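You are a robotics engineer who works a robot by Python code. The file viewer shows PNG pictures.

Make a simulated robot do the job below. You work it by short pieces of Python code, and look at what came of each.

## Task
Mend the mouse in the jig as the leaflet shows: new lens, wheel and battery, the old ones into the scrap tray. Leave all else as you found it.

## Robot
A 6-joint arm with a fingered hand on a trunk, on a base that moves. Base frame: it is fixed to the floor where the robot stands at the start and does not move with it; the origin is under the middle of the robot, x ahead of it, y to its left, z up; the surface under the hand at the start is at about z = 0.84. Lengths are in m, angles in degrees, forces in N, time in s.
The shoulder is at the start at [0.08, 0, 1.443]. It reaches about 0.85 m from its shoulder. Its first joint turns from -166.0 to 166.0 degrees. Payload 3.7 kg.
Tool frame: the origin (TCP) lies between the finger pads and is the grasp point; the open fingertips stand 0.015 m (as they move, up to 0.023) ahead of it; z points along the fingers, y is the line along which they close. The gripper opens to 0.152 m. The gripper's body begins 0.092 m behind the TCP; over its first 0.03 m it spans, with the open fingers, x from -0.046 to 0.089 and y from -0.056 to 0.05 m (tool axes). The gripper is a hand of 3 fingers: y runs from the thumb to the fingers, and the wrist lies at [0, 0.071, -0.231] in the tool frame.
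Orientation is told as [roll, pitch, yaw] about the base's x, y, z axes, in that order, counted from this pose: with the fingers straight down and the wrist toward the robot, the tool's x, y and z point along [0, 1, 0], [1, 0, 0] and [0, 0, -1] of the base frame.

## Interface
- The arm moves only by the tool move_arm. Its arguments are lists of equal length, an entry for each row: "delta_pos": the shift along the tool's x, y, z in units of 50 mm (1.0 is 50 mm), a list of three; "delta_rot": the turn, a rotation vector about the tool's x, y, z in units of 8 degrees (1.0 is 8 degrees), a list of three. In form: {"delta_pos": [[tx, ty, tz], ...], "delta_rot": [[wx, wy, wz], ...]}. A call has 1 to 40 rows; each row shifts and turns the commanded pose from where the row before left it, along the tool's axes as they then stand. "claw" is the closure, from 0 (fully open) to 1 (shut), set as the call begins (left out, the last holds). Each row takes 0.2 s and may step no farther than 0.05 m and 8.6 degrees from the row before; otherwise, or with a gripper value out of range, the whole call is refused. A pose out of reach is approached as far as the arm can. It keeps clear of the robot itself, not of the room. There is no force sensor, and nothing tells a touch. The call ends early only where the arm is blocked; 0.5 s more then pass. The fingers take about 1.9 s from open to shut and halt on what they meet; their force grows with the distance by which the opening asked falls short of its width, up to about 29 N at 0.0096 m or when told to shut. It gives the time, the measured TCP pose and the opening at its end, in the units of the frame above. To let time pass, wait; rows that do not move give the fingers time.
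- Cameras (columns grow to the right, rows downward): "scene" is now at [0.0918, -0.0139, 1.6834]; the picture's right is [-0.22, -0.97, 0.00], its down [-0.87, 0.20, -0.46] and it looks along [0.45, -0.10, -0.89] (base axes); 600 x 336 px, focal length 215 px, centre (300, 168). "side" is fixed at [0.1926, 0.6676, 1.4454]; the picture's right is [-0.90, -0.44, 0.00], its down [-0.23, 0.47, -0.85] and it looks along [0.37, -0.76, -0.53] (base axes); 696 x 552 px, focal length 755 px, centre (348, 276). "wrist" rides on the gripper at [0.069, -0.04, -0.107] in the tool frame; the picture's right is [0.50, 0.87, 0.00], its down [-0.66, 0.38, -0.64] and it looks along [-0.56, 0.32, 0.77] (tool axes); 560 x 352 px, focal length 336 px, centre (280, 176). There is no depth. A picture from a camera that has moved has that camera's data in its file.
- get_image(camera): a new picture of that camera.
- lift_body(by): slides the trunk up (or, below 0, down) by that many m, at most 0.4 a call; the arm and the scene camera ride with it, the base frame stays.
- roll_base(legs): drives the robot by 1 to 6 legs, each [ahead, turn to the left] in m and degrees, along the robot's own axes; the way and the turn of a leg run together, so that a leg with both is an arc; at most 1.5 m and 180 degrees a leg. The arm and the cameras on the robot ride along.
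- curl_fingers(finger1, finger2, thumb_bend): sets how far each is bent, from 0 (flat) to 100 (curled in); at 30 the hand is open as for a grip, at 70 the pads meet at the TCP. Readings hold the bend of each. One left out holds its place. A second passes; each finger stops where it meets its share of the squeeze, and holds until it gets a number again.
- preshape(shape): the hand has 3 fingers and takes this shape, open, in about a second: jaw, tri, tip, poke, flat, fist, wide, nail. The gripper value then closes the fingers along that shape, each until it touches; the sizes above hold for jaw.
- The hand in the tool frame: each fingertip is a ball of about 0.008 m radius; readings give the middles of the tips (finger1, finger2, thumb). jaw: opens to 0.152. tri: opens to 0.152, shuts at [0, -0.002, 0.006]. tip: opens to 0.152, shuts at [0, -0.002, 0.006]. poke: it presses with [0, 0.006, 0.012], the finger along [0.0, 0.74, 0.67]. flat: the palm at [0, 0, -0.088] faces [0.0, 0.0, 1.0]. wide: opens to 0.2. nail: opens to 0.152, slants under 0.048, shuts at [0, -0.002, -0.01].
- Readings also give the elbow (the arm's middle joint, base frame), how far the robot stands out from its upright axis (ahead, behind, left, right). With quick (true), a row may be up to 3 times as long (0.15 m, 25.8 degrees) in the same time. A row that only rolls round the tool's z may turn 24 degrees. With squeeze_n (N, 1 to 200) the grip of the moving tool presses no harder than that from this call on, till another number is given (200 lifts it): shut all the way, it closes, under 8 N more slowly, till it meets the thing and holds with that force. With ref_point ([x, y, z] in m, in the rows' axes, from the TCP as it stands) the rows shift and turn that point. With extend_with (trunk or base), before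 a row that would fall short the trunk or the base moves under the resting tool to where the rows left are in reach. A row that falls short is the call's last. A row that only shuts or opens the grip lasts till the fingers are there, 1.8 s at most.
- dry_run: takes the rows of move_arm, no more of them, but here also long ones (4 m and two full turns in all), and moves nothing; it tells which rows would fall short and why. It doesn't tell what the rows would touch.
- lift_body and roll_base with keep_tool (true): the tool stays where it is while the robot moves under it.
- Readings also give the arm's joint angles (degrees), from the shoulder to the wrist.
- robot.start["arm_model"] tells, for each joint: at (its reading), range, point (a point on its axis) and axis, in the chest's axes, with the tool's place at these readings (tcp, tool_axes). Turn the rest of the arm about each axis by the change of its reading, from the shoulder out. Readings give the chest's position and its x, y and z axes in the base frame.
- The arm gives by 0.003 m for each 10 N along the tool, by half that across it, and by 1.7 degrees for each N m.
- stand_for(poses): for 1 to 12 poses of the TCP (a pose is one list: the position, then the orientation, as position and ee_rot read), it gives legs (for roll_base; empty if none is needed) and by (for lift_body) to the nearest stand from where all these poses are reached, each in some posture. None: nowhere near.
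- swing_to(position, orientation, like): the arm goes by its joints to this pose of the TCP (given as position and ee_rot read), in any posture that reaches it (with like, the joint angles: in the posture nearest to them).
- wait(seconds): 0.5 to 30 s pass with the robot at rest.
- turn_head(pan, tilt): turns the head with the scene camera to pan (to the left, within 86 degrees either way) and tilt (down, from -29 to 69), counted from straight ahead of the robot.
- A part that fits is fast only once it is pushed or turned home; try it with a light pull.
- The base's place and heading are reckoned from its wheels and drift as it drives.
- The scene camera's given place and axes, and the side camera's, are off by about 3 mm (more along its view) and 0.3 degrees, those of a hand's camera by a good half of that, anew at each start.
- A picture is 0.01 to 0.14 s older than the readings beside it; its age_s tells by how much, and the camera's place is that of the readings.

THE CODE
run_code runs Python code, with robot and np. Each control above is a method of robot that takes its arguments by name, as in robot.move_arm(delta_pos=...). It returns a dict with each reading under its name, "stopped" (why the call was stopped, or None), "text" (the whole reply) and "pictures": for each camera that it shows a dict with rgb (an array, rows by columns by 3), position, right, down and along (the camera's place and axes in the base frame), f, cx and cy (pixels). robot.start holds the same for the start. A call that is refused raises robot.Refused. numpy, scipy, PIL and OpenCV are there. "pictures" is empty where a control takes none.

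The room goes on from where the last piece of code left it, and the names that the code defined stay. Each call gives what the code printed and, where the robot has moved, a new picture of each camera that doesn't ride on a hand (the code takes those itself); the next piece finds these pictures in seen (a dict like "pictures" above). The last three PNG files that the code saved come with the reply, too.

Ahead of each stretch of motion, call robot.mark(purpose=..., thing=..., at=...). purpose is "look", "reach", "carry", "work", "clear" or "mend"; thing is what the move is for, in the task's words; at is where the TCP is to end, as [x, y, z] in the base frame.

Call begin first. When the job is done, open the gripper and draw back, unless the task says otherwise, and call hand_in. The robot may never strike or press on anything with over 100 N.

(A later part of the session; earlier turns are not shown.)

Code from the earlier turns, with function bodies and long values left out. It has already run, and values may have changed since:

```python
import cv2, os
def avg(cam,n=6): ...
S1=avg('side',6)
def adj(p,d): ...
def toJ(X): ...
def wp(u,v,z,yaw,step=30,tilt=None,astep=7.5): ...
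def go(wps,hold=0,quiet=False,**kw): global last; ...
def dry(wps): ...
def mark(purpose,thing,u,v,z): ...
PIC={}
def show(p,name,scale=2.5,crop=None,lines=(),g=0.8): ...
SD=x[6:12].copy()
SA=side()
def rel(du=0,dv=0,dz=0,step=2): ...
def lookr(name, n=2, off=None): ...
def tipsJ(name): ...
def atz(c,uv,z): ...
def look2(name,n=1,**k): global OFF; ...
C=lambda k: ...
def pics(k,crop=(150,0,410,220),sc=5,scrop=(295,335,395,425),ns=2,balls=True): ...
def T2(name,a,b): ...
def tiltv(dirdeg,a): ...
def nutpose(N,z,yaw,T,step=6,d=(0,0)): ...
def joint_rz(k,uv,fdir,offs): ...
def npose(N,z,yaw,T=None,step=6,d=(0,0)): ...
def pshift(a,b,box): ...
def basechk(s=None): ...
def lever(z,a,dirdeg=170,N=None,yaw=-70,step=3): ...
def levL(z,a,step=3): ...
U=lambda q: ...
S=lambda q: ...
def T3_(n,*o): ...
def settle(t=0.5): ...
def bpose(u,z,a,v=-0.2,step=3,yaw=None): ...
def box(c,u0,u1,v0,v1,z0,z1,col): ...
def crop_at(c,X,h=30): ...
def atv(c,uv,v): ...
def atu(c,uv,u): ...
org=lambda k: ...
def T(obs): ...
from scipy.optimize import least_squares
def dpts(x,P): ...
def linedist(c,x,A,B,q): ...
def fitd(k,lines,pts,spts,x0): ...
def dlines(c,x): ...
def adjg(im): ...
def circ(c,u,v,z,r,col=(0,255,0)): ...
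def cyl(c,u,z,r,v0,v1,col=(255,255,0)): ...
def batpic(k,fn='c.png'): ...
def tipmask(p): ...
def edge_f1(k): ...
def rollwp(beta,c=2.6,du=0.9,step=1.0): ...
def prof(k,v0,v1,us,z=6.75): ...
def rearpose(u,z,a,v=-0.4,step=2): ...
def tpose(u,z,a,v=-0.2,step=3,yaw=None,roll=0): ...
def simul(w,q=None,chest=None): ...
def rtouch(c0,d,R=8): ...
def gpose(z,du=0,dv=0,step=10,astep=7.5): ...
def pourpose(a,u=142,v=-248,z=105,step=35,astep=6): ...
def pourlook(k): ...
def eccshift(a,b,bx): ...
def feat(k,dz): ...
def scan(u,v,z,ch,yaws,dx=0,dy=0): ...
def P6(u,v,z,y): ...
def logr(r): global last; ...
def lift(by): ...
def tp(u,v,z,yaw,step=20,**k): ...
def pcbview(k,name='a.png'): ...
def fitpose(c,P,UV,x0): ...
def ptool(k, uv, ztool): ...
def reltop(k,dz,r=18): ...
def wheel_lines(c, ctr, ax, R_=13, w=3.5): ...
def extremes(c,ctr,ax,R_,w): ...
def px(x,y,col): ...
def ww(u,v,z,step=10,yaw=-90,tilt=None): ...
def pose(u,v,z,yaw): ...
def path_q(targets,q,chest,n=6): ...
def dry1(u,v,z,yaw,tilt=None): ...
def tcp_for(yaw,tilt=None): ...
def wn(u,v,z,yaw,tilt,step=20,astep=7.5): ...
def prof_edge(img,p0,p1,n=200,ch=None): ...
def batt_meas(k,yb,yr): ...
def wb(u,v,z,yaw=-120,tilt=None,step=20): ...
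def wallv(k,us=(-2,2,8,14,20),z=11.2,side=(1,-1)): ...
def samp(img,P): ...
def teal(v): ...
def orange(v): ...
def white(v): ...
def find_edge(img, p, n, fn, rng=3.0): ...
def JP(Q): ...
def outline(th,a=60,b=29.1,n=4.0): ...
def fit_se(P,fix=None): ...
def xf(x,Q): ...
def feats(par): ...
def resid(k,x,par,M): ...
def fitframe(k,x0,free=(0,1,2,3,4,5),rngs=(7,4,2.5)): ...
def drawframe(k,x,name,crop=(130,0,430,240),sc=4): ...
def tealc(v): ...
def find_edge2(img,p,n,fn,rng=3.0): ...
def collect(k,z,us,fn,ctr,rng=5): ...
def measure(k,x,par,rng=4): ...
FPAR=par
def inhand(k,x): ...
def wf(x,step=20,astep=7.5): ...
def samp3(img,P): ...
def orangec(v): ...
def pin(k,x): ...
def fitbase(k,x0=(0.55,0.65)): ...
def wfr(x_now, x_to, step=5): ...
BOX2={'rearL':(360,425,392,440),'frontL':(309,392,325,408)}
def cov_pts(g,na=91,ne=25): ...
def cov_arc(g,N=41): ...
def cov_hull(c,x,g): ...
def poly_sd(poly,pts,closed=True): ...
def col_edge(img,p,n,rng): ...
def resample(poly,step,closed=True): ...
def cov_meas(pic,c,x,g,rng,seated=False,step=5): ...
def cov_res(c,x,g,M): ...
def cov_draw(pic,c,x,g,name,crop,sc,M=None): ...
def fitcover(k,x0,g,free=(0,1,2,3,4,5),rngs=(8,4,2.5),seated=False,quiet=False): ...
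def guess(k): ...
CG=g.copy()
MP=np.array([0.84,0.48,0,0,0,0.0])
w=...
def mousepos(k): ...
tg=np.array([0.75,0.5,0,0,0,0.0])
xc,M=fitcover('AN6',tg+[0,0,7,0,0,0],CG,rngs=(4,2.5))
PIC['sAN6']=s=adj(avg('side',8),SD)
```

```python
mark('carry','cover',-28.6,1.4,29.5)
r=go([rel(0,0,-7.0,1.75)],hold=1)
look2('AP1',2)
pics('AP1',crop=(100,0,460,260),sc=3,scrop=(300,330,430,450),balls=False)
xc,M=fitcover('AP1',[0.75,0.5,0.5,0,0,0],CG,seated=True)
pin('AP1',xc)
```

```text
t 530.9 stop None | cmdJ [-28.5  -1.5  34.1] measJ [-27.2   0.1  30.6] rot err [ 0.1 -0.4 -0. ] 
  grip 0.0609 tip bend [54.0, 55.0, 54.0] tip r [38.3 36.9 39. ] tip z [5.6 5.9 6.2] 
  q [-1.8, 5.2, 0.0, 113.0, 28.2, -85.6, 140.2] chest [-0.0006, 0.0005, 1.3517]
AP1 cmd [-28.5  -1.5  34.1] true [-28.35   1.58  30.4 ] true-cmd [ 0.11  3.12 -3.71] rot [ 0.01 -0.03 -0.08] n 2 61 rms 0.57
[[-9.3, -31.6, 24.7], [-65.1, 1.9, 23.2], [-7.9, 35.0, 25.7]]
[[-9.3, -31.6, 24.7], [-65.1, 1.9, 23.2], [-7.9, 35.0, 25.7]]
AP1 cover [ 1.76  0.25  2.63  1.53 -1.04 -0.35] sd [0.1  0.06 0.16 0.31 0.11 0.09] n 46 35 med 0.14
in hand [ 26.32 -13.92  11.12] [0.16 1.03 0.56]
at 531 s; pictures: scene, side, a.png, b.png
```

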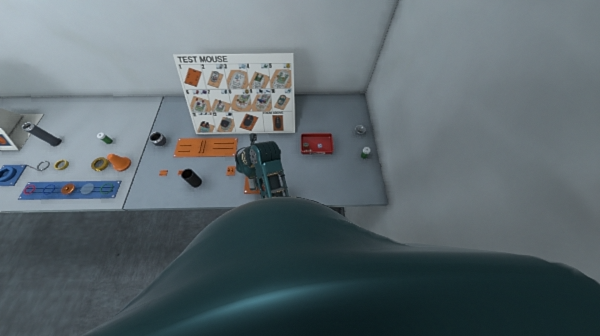

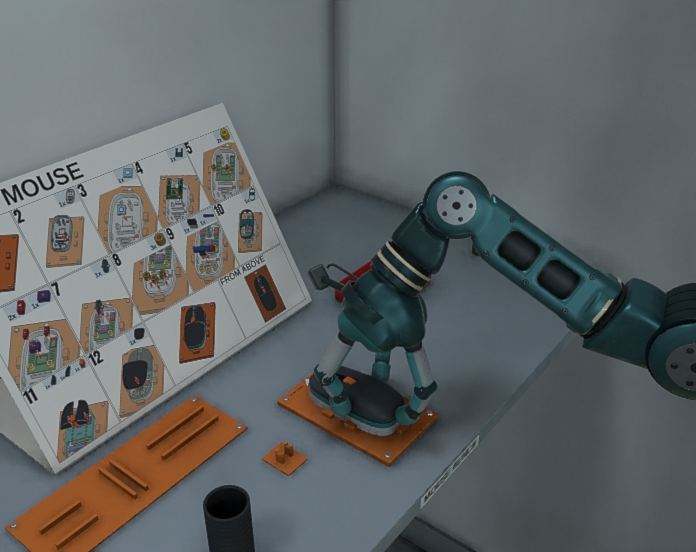

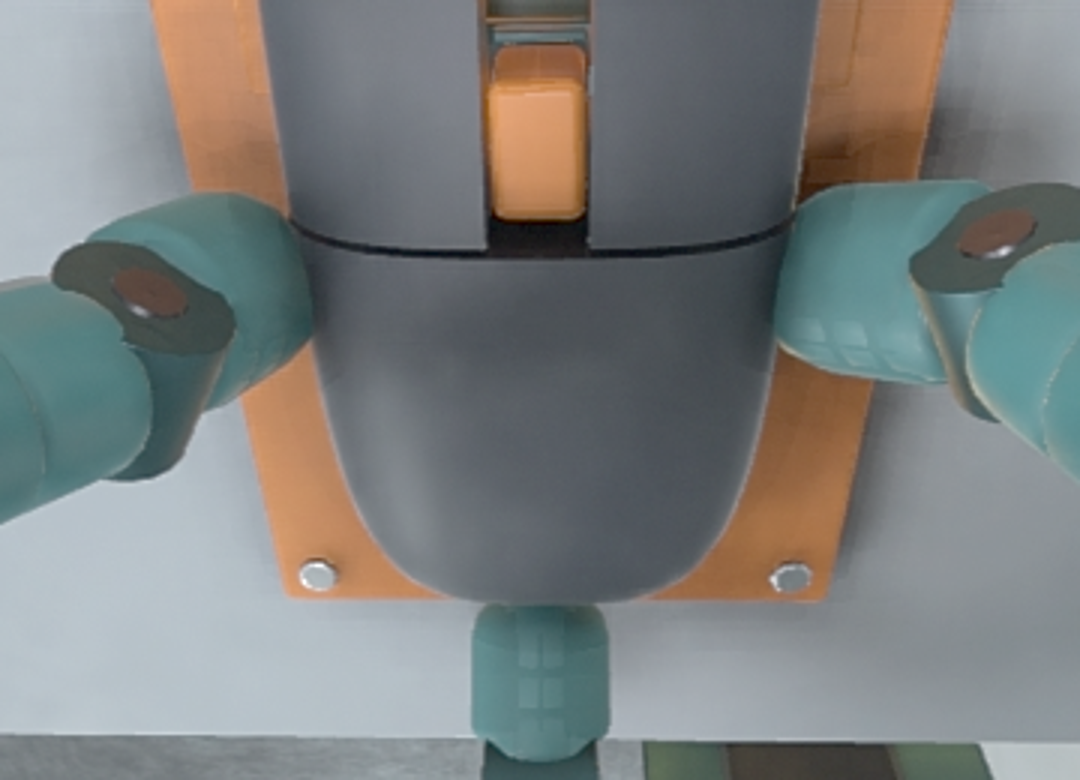

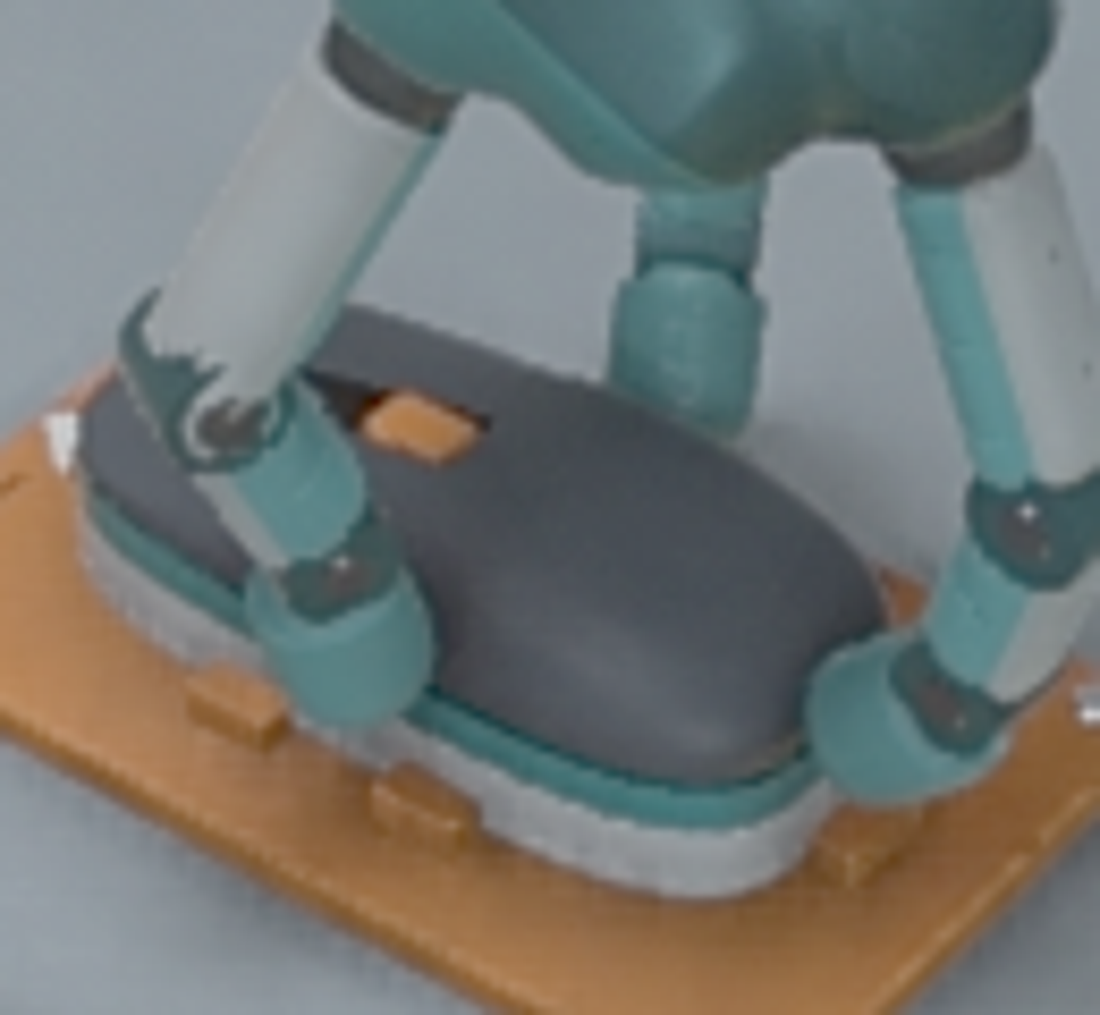

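```python
mark('work','cover',-28.5,1.5,29.0)
r=go([rel(0,0,-3.6,1.2)],hold=1)
look2('AP2',2)
pics('AP2',crop=(100,0,460,260),sc=3,scrop=(300,330,430,450),balls=False)
xc,M=fitcover('AP2',[0.75,0.5,0.5,0,0,0],CG,seated=True)
pin('AP2',xc)
for k in ('A1','A2'):
    try: fitcover(k,[0.75,0.5,0.,0,0,0],CG,seated=True)
    except Exception as e: print(e)
```

```text
t 532.2 stop None | cmdJ [-28.5  -1.5  30.5] measJ [-27.3   1.3  27.3] rot err [ 0.2 -0.3  0.1] 
  grip 0.0613 tip bend [54.0, 55.0, 54.0] tip r [38.3 36.9 39. ] tip z [5.6 5.9 6.2] 
  q [-1.8, 5.1, 0.0, 112.6, 28.2, -85.2, 139.9] chest [-0.0004, -0.0009, 1.3526]
AP2 cmd [-28.5  -1.5  30.5] true [-28.96   1.48  28.02] true-cmd [-0.5   3.02 -2.48] rot [ 0.   -0.01 -0.05] n 2 62 rms 0.62
[[-9.9, -31.7, 22.3], [-65.7, 1.8, 20.8], [-8.5, 34.9, 23.3]]
[[-9.9, -31.7, 22.3], [-65.7, 1.8, 20.8], [-8.5, 34.9, 23.3]]
AP2 cover [ 0.77 -0.17  0.03  2.88  0.26 -0.71] sd [0.11 0.09 0.18 0.5  0.15 0.14] n 45 31 med 0.25
in hand [ 26.16 -13.42  11.32] [1.51 2.3  0.14]
A1 cover [-0.01 -0.19  0.06  0.81 -0.16 -0.05] sd [0.08 0.04 0.16 0.33 0.1  0.08] n 61 28 med 0.13
A2 cover [ 0.02 -0.17 -0.02  0.62  0.06  0.02] sd [0.06 0.04 0.1  0.28 0.08 0.08] n 72 36 med 0.18
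at 532 s; pictures: scene, side, a.png, b.png
```

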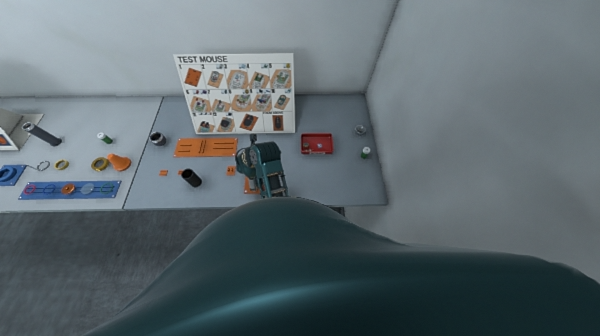

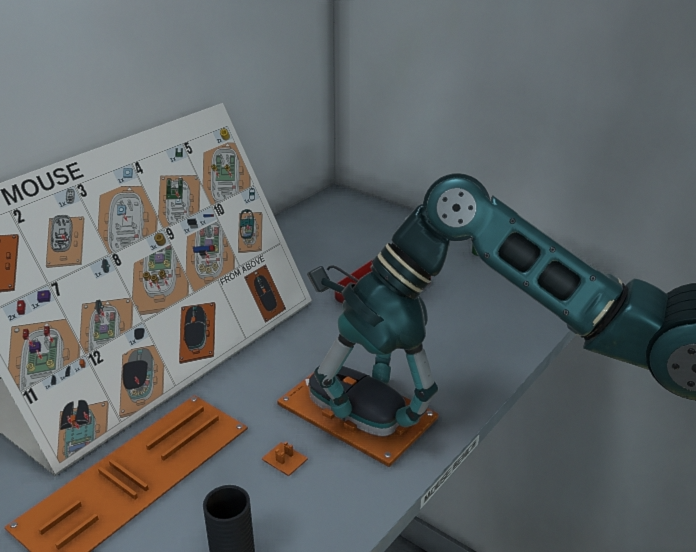

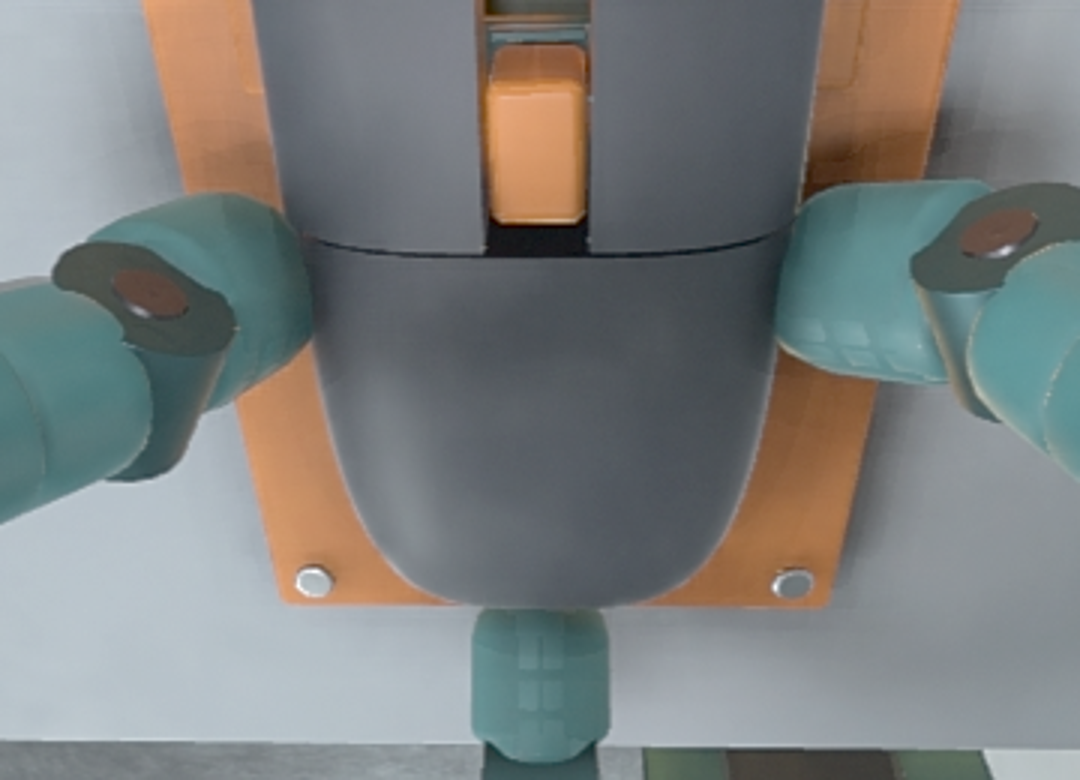

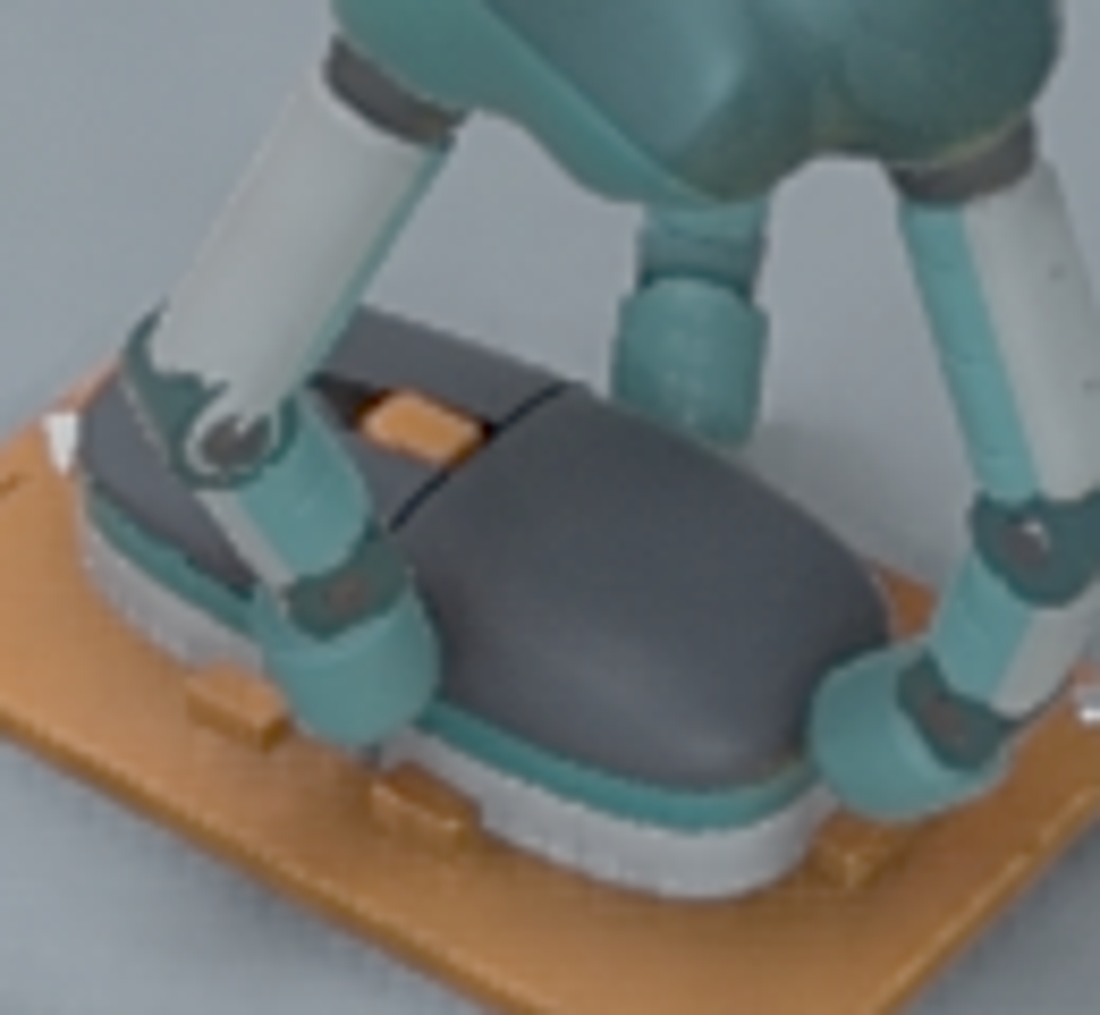

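```python
s1=adj(avg('side',2),SD)
r=go([rel(0,0,-1.2,1.2)],hold=1)
look2('AP3',1)
r=go([rel(0,0,7.0,1.8)],hold=1)
look2('AP4',2)
pics('AP4',crop=(100,0,460,260),sc=3,scrop=(300,330,430,450),balls=False)
s=PIC['sAP4']
print({k:pshift(s1,s,b) for k,b in BOX2.items()})
xc,M=fitcover('AP4',[0.75,0.5,2.5,0,0,0],CG,seated=True)
pin('AP4',xc)
```

```text
t 533.1 stop None | cmdJ [-28.5  -1.5  29.3] measJ [-27.3   1.3  27. ] rot err [ 0.1 -0.4  0.1] 
  grip 0.0617 tip bend [54.0, 55.0, 54.0] tip r [38.3 36.5 39. ] tip z [5.6 4.6 6.2] 
  q [-1.8, 5.1, 0.0, 112.5, 28.3, -85.1, 139.8] chest [-0.0005, -0.0009, 1.3526]
AP3 cmd [-28.5  -1.5  29.3] true [-28.91   1.44  27.71] true-cmd [-0.45  2.98 -1.6 ] rot [ 0.04 -0.02 -0.03] n 2 61 rms 0.58
[[-9.8, -31.7, 22.0], [-65.3, 1.8, 21.8], [-8.5, 34.9, 23.0]]
[[-9.8, -31.7, 22.0], [-65.3, 1.8, 21.8], [-8.5, 34.9, 23.0]]
t 534.6 stop None | cmdJ [-28.5  -1.5  36.3] measJ [-26.9  -0.2  32.5] rot err [ 0.2 -0.  -0.1] 
  grip 0.0609 tip bend [54.0, 55.0, 54.0] tip r [38.3 36.5 38.1] tip z [5.6 4.6 6. ] 
  q [-1.7, 5.4, 0.0, 113.1, 28.3, -86.0, 140.3] chest [-0.0015, 0.001, 1.3521]
AP4 cmd [-28.5  -1.5  36.3] true [-28.35   1.62  31.87] true-cmd [ 0.11  3.16 -4.44] rot [ 0.03  0.   -0.04] n 2 57 rms 0.55
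[[-9.3, -31.6, 26.1], [-64.7, 2.0, 26.0], [-8.7, 34.5, 27.4]]
[[-9.3, -31.6, 26.1], [-64.7, 2.0, 26.0], [-8.7, 34.5, 27.4]]
{'rearL': (-0.5, -2.17, 0.96), 'frontL': (-0.83, -0.83, 0.97)}
AP4 cover [ 1.24  0.43  2.18 -0.67  1.71 -0.  ] sd [0.09 0.06 0.15 0.33 0.11 0.1 ] n 47 31 med 0.18
in hand [ 25.78 -13.68  13.01] [-2.04  3.75  0.8 ]
at 535 s; pictures: scene, side, a.png, b.png
```

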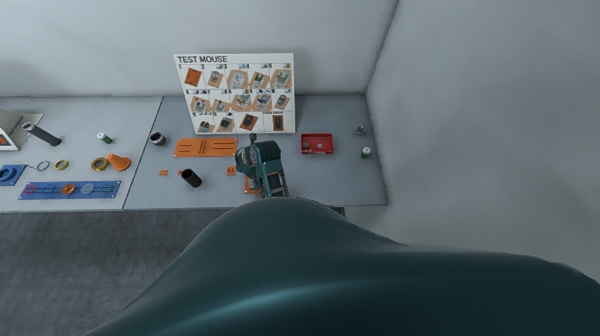

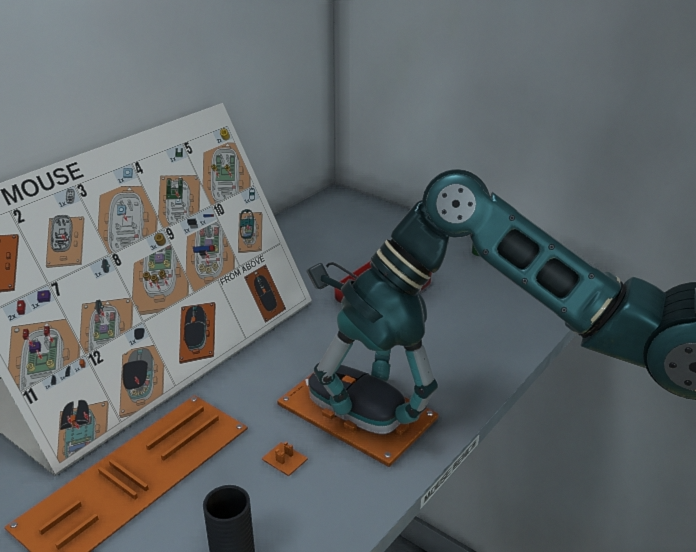

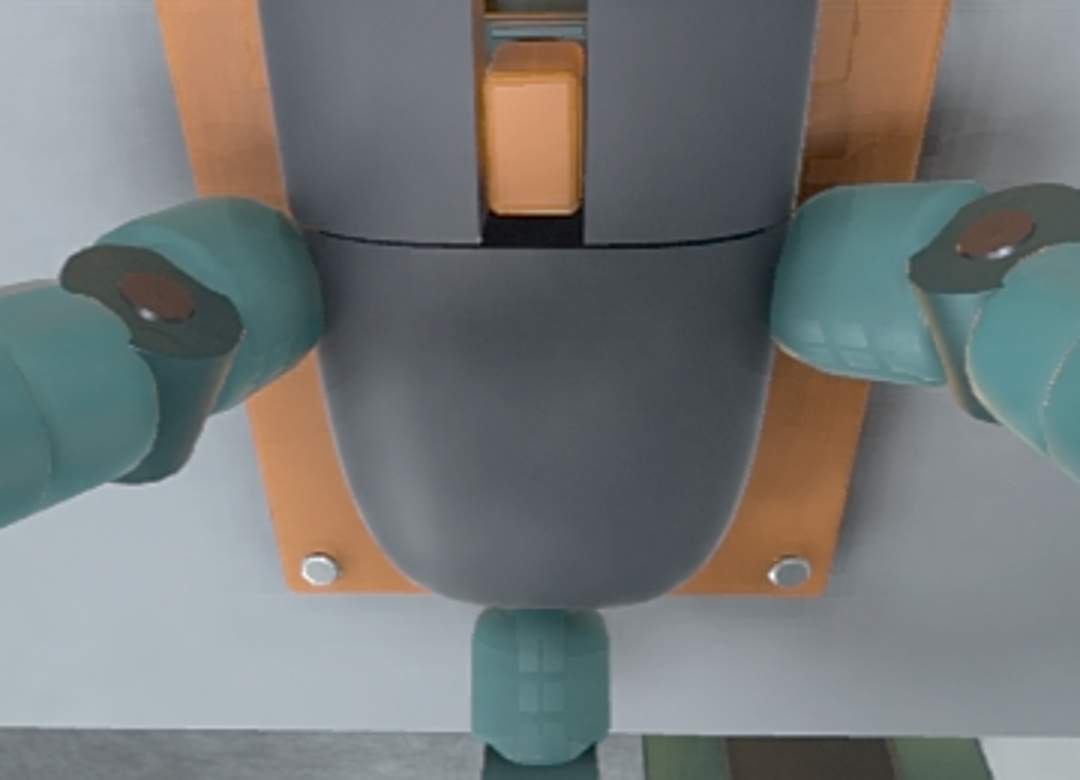

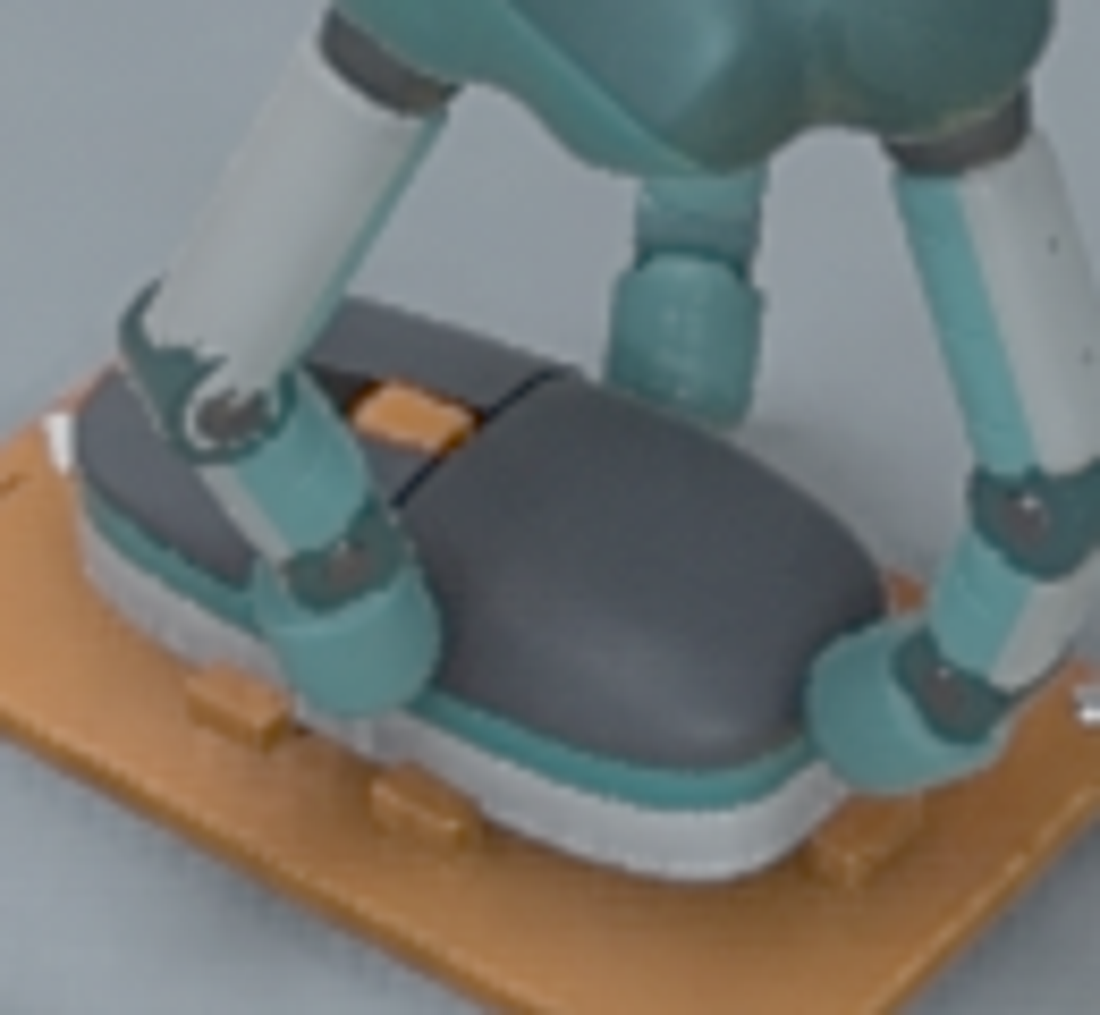

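```python
r=go([rel(0,0,-4.4,1.5)],hold=1)
s=adj(avg('side',2),SD);print({k:pshift(s1,s,b) for k,b in BOX2.items()})
mark('clear','cover',-28.5,1.5,75)
r=go([],hold=3,claw=0.42)
w=[rel(0,0,10,10),wp(-28.5,-1.5,80,-120,step=20)]
r=go(w)
look2('AP5',3)
pics('AP5',crop=(100,0,460,260),sc=3,scrop=(295,330,435,460),balls=False)
```

```text
t 535.9 stop None | cmdJ [-28.5  -1.5  31.9] measJ [-27.8   0.2  29.6] rot err [ 0.3 -0.2 -0.1] 
  grip 0.061 tip bend [54.0, 55.0, 54.0] tip r [38.3 36.5 38.1] tip z [5.6 4.6 6. ] 
  q [-1.8, 5.1, 0.0, 112.8, 28.4, -85.2, 139.9] chest [-0.0017, -0.0006, 1.3518]
{'rearL': (-0.17, -0.17, 0.98), 'frontL': (-0.33, -0.17, 0.98)}
t 537.6 stop None | cmdJ [-28.5  -1.5  31.9] measJ [-25.7   0.4  29.3] rot err [ 0.1 -0.2 -0. ] 
  grip 0.0879 tip bend [47.0, 47.0, 47.0] tip r [53.2 51.5 51.9] tip z [5.9 6.7 6.2] 
  q [-1.8, 5.1, 0.0, 112.5, 28.2, -85.1, 139.9] chest [-0.0002, 0.0003, 1.3523]
t 538.7 stop None | cmdJ [-28.5  -1.5  80. ] measJ [-26.7  -0.6  76.1] rot err [ 0.1 -0.6 -0.1] 
  grip 0.0879 tip bend [47.0, 47.0, 47.0] tip r [52.  51.5 51.9] tip z [6.1 6.7 6.2] 
  q [-2.3, 10.0, 0.0, 118.2, 27.7, -96.5, 145.1] chest [-0.0001, 0.0003, 1.3522]
AP5 cmd [-28.5  -1.5  80. ] true [-27.72   1.32  75.46] true-cmd [ 0.78  2.82 -4.54] rot [ 0.   -0.03 -0.04] n 2 100 rms 0.53
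[[-1.8, -43.7, 69.4], [-79.2, 1.0, 68.7], [-1.9, 46.4, 69.3]]
[[-1.8, -43.7, 69.4], [-79.2, 1.0, 68.7], [-1.9, 46.4, 69.3]]
at 539 s; pictures: scene, side, a.png, b.png
```

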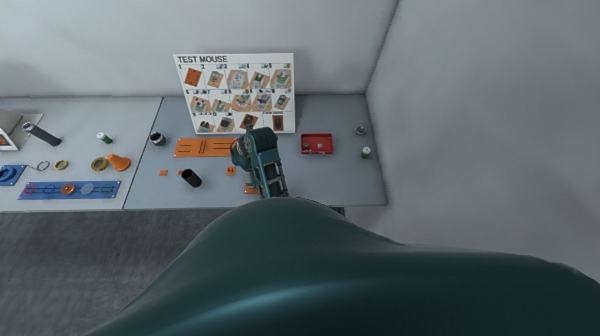

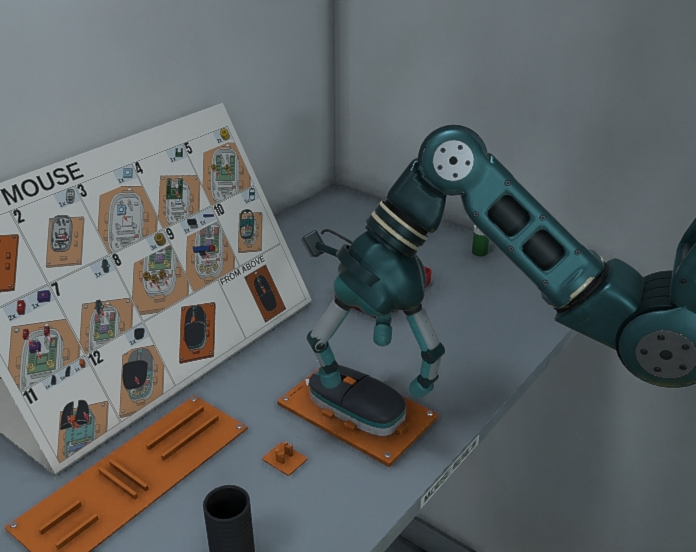

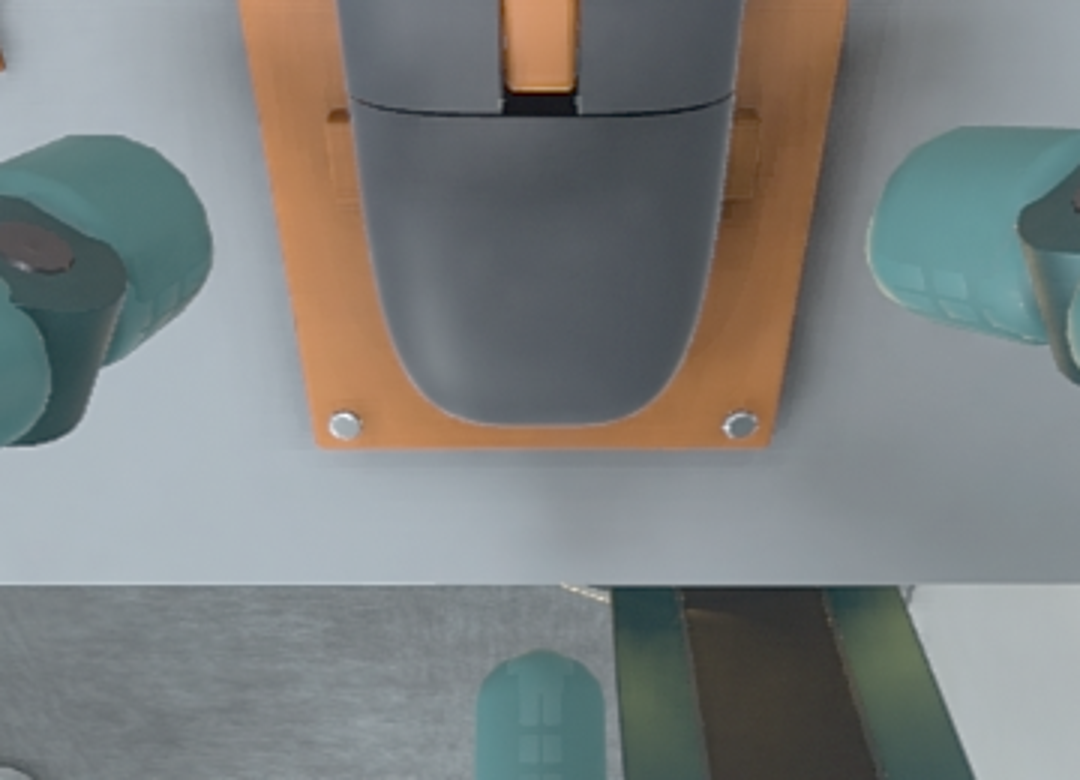

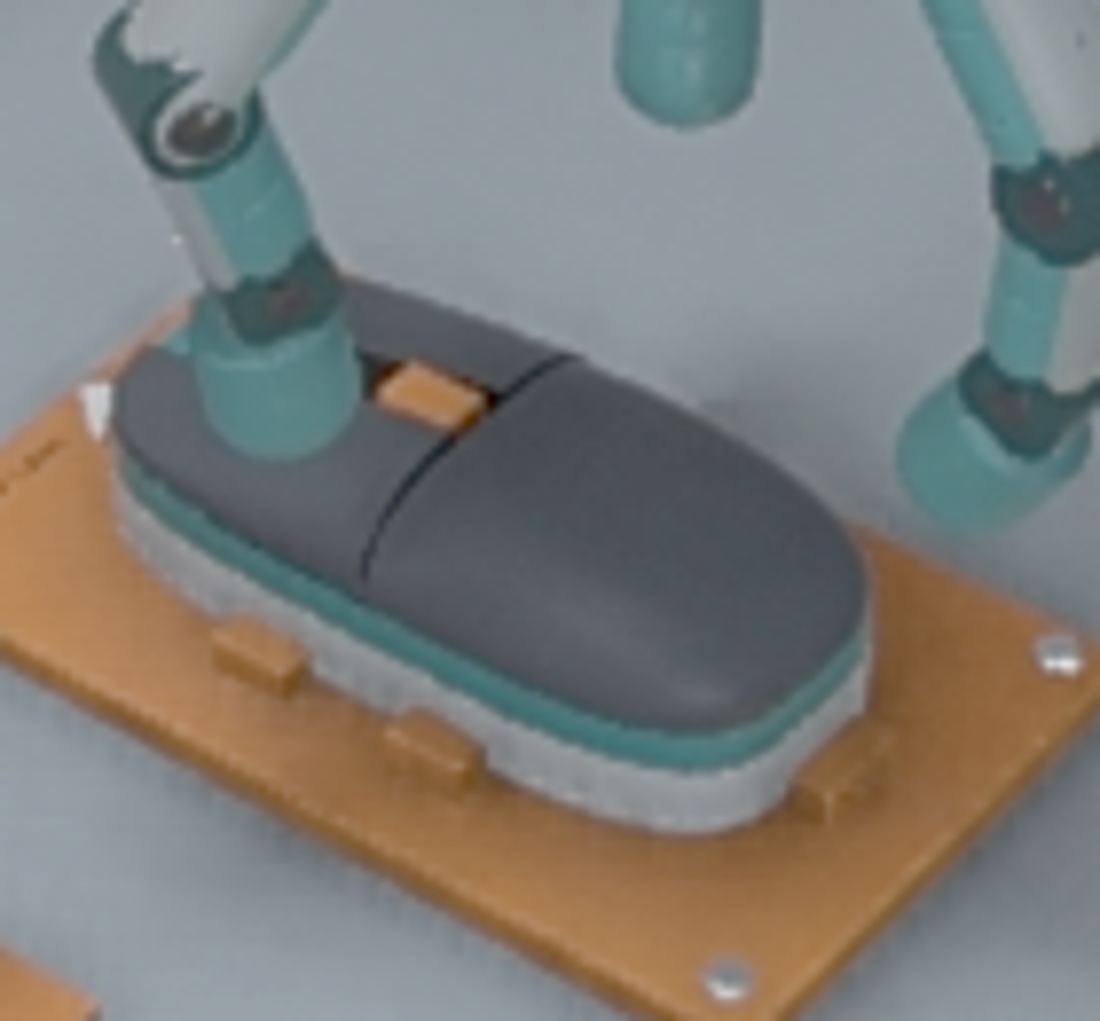

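```python
for k in ('A1','A2'):
    t,R=PIC[k]['tool'];print(k,t.round(1) if abs(t).max()>2 else toJ(t).round(1), np.round(R,2).tolist())
from PIL import Image
Image.fromarray(np.vstack([PIC['A1']['rgb'],PIC['A2']['rgb']]).astype(np.uint8)).resize((1120,1408)).save('a.png')
print(type(S1),type(SA))
show(S1,'b.png',1100/140,(295,330,435,460),(),0.55)
print(robot.start['position'],robot.start['ee_rot'],toJ(robot.start['position']))
```

```text
A1 [-28.    0.4  62.6] [[0.75, -0.67, -0.0], [-0.67, -0.75, -0.0], [-0.0, 0.0, -1.0]]
A2 [-34.4   0.6  31.7] [[0.75, -0.67, -0.0], [-0.67, -0.75, 0.0], [-0.0, 0.0, -1.0]]
<class 'dict'> <class 'dict'>
[0.542, 0.2594, 1.0872] [0.0, -0.2, 0.0] [ 23.2676 208.5758 237.1586]
at 539 s; pictures: a.png, b.png
```

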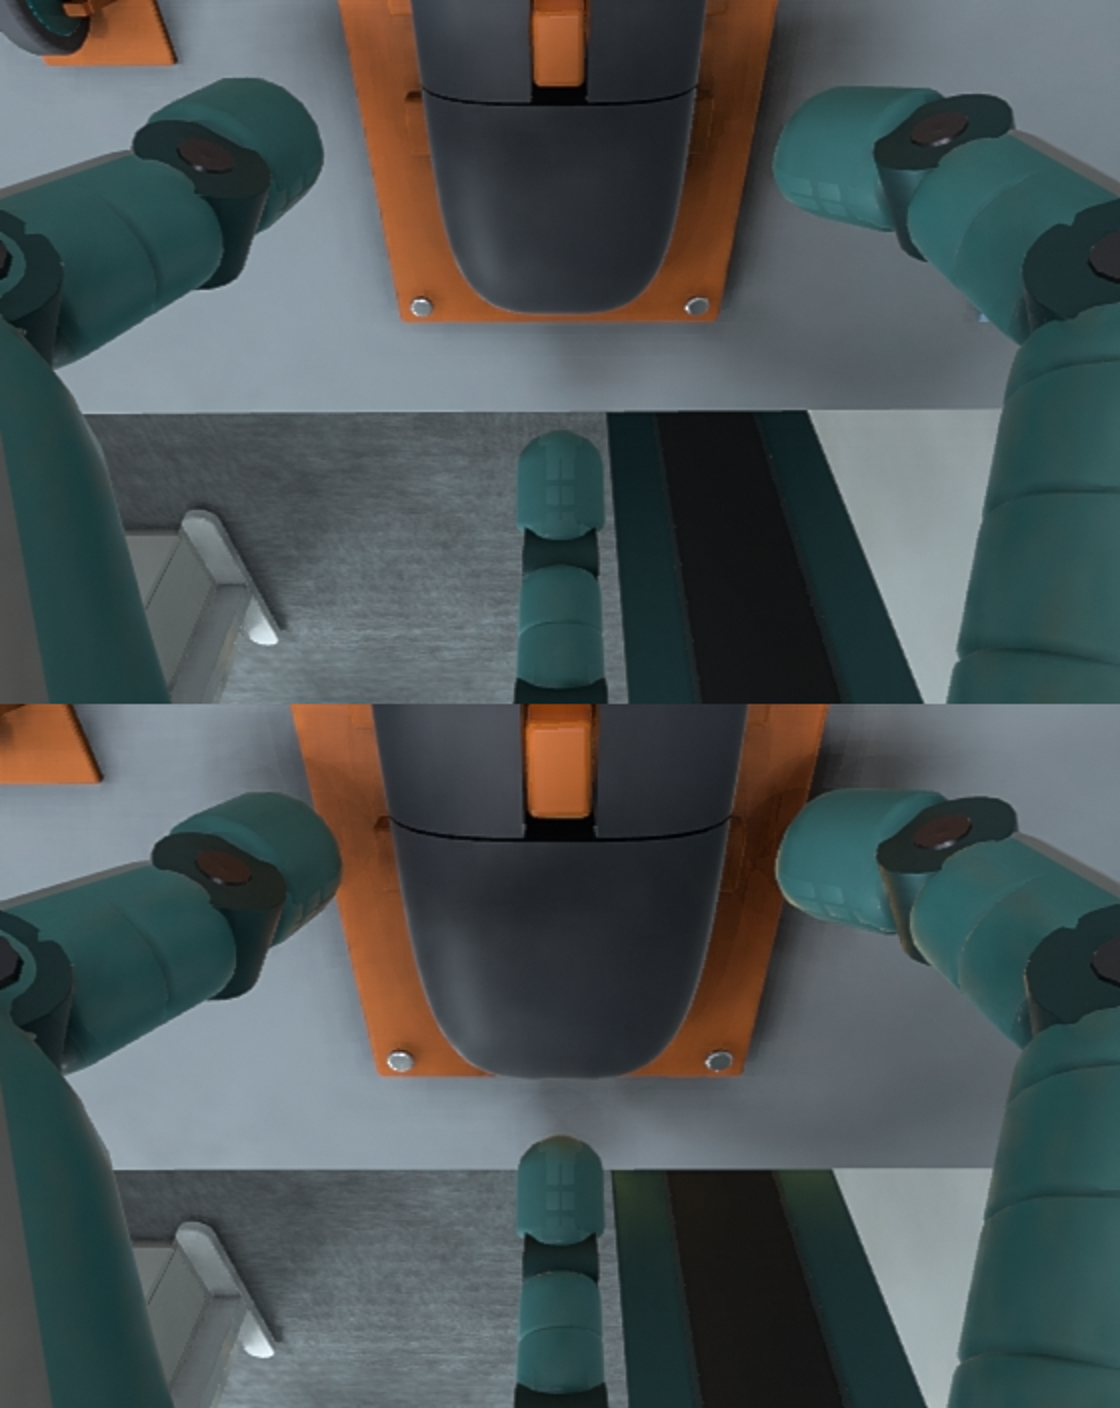

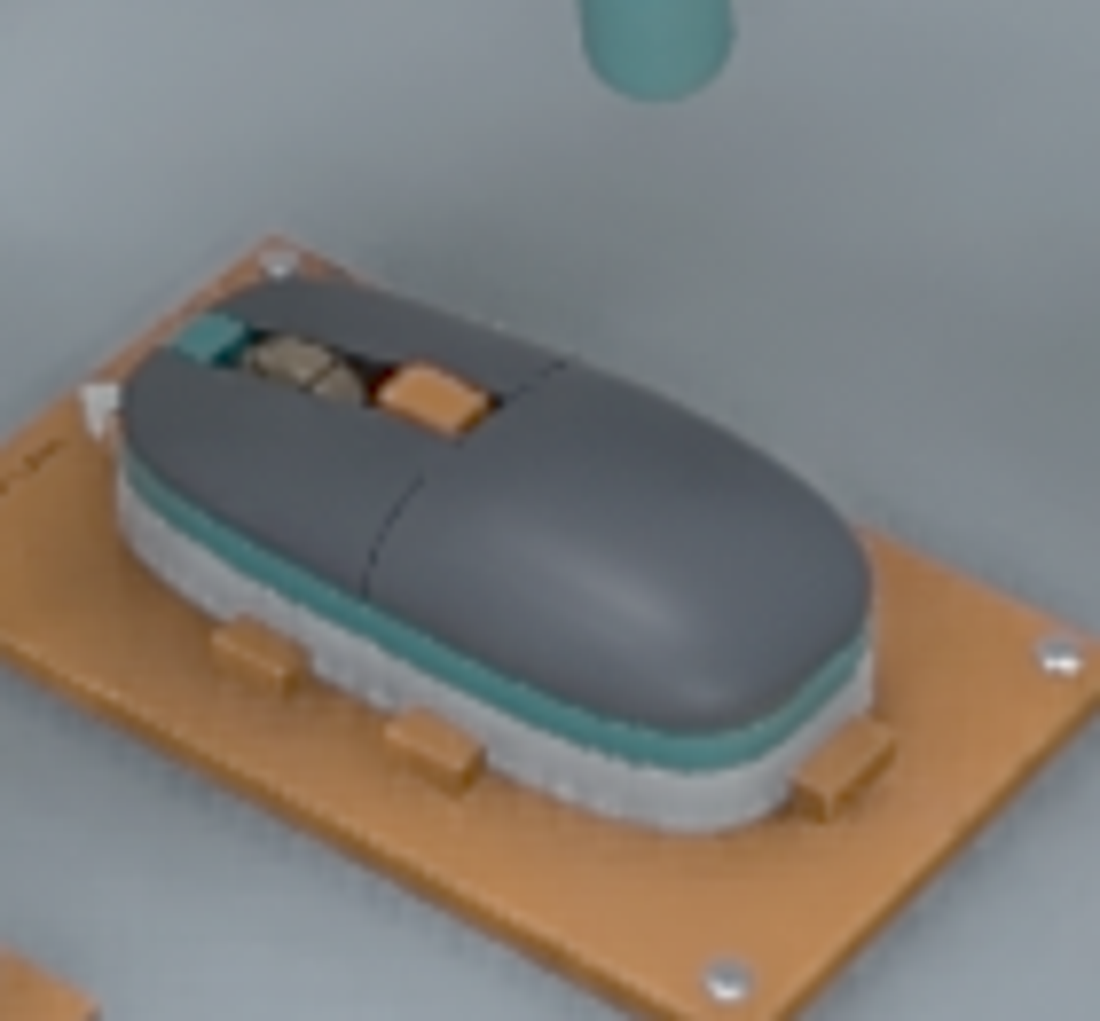

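```python
look2('AP5',6)
for k in ('A1','A2','AP5'):
    xc,M=fitcover(k,[0.3,0.2,0.,0,0,0],CG,seated=True)
    try: mousepos(k)
    except Exception as e: print(e)
s=adj(avg('side',10),SD);PIC['sAP5']=s
B={'rear':(370,400,408,428),'rearL':BOX2['rearL'],'frontL':BOX2['frontL'],'btn':(340,373,356,387),'screw':(380,448,394,460),'mid':(345,405,375,425),'top':(368,375,400,398)}
for nm,a in (('S1',S1),('SA',SA)):
    print(nm,{k:pshift(a,s,b) for k,b in B.items()})
def crop(p,box,sc,g=0.6):
    x0,y0,x1,y1=box
    a=(np.clip(p['rgb'][y0:y1,x0:x1]/255.,0,1)**g*255).astype(np.uint8)
    return cv2.resize(a,None,fx=sc,fy=sc,interpolation=cv2.INTER_CUBIC)
Image.fromarray(np.vstack([crop(S1,(305,365,415,440),9),crop(s,(305,365,415,440),9)])).save('a.png')
Image.fromarray(np.vstack([crop(PIC['A1'],(195,0,365,80),7),crop(PIC['AP5'],(195,0,365,80),7)])).save('b.png')
```

```text
AP5 cmd [-28.5  -1.5  80. ] true [-27.72   1.32  75.45] true-cmd [ 0.78  2.82 -4.55] rot [ 0.01 -0.03 -0.04] n 2 100 rms 0.53
[[-1.8, -43.7, 69.4], [-79.2, 1.0, 68.7], [-1.9, 46.4, 69.3]]
[[-1.8, -43.7, 69.4], [-79.2, 1.0, 68.7], [-1.9, 46.4, 69.3]]
A1 cover [-0.   -0.19  0.07  0.75 -0.16 -0.06] sd [0.09 0.04 0.16 0.33 0.1  0.08] n 61 28 med 0.14
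A1 mouse (orange button) [-0.16  0.01] 15
A2 cover [ 0.01 -0.17 -0.03  0.58  0.07  0.02] sd [0.07 0.04 0.11 0.28 0.08 0.08] n 72 36 med 0.17
operands could not be broadcast together with shapes (0,) (3,) 
AP5 cover [ 1.07  0.28 -0.23  1.35  0.24 -0.13] sd [0.09 0.05 0.18 0.44 0.12 0.1 ] n 59 26 med 0.14
AP5 mouse (orange button) [1.09 1.14] 15
S1 {'rear': (-0.67, 0.0, 0.83), 'rearL': (-0.5, 0.0, 0.91), 'frontL': (-0.33, 0.33, 0.75), 'btn': (-0.17, -0.17, 0.92), 'screw': (0.0, 0.0, 0.96), 'mid': (-0.33, 0.0, 0.94), 'top': (4.5, 3.33, 0.94)}
SA {'rear': (-1.17, 0.33, 0.86), 'rearL': (-1.0, 0.33, 0.98), 'frontL': (-0.83, 0.0, 0.98), 'btn': (-0.5, -0.17, 0.92), 'screw': (0.0, 0.0, 0.98), 'mid': (0.33, 1.0, 0.71), 'top': (5.33, 3.33, 0.82)}
at 539 s; pictures: a.png, b.png
```

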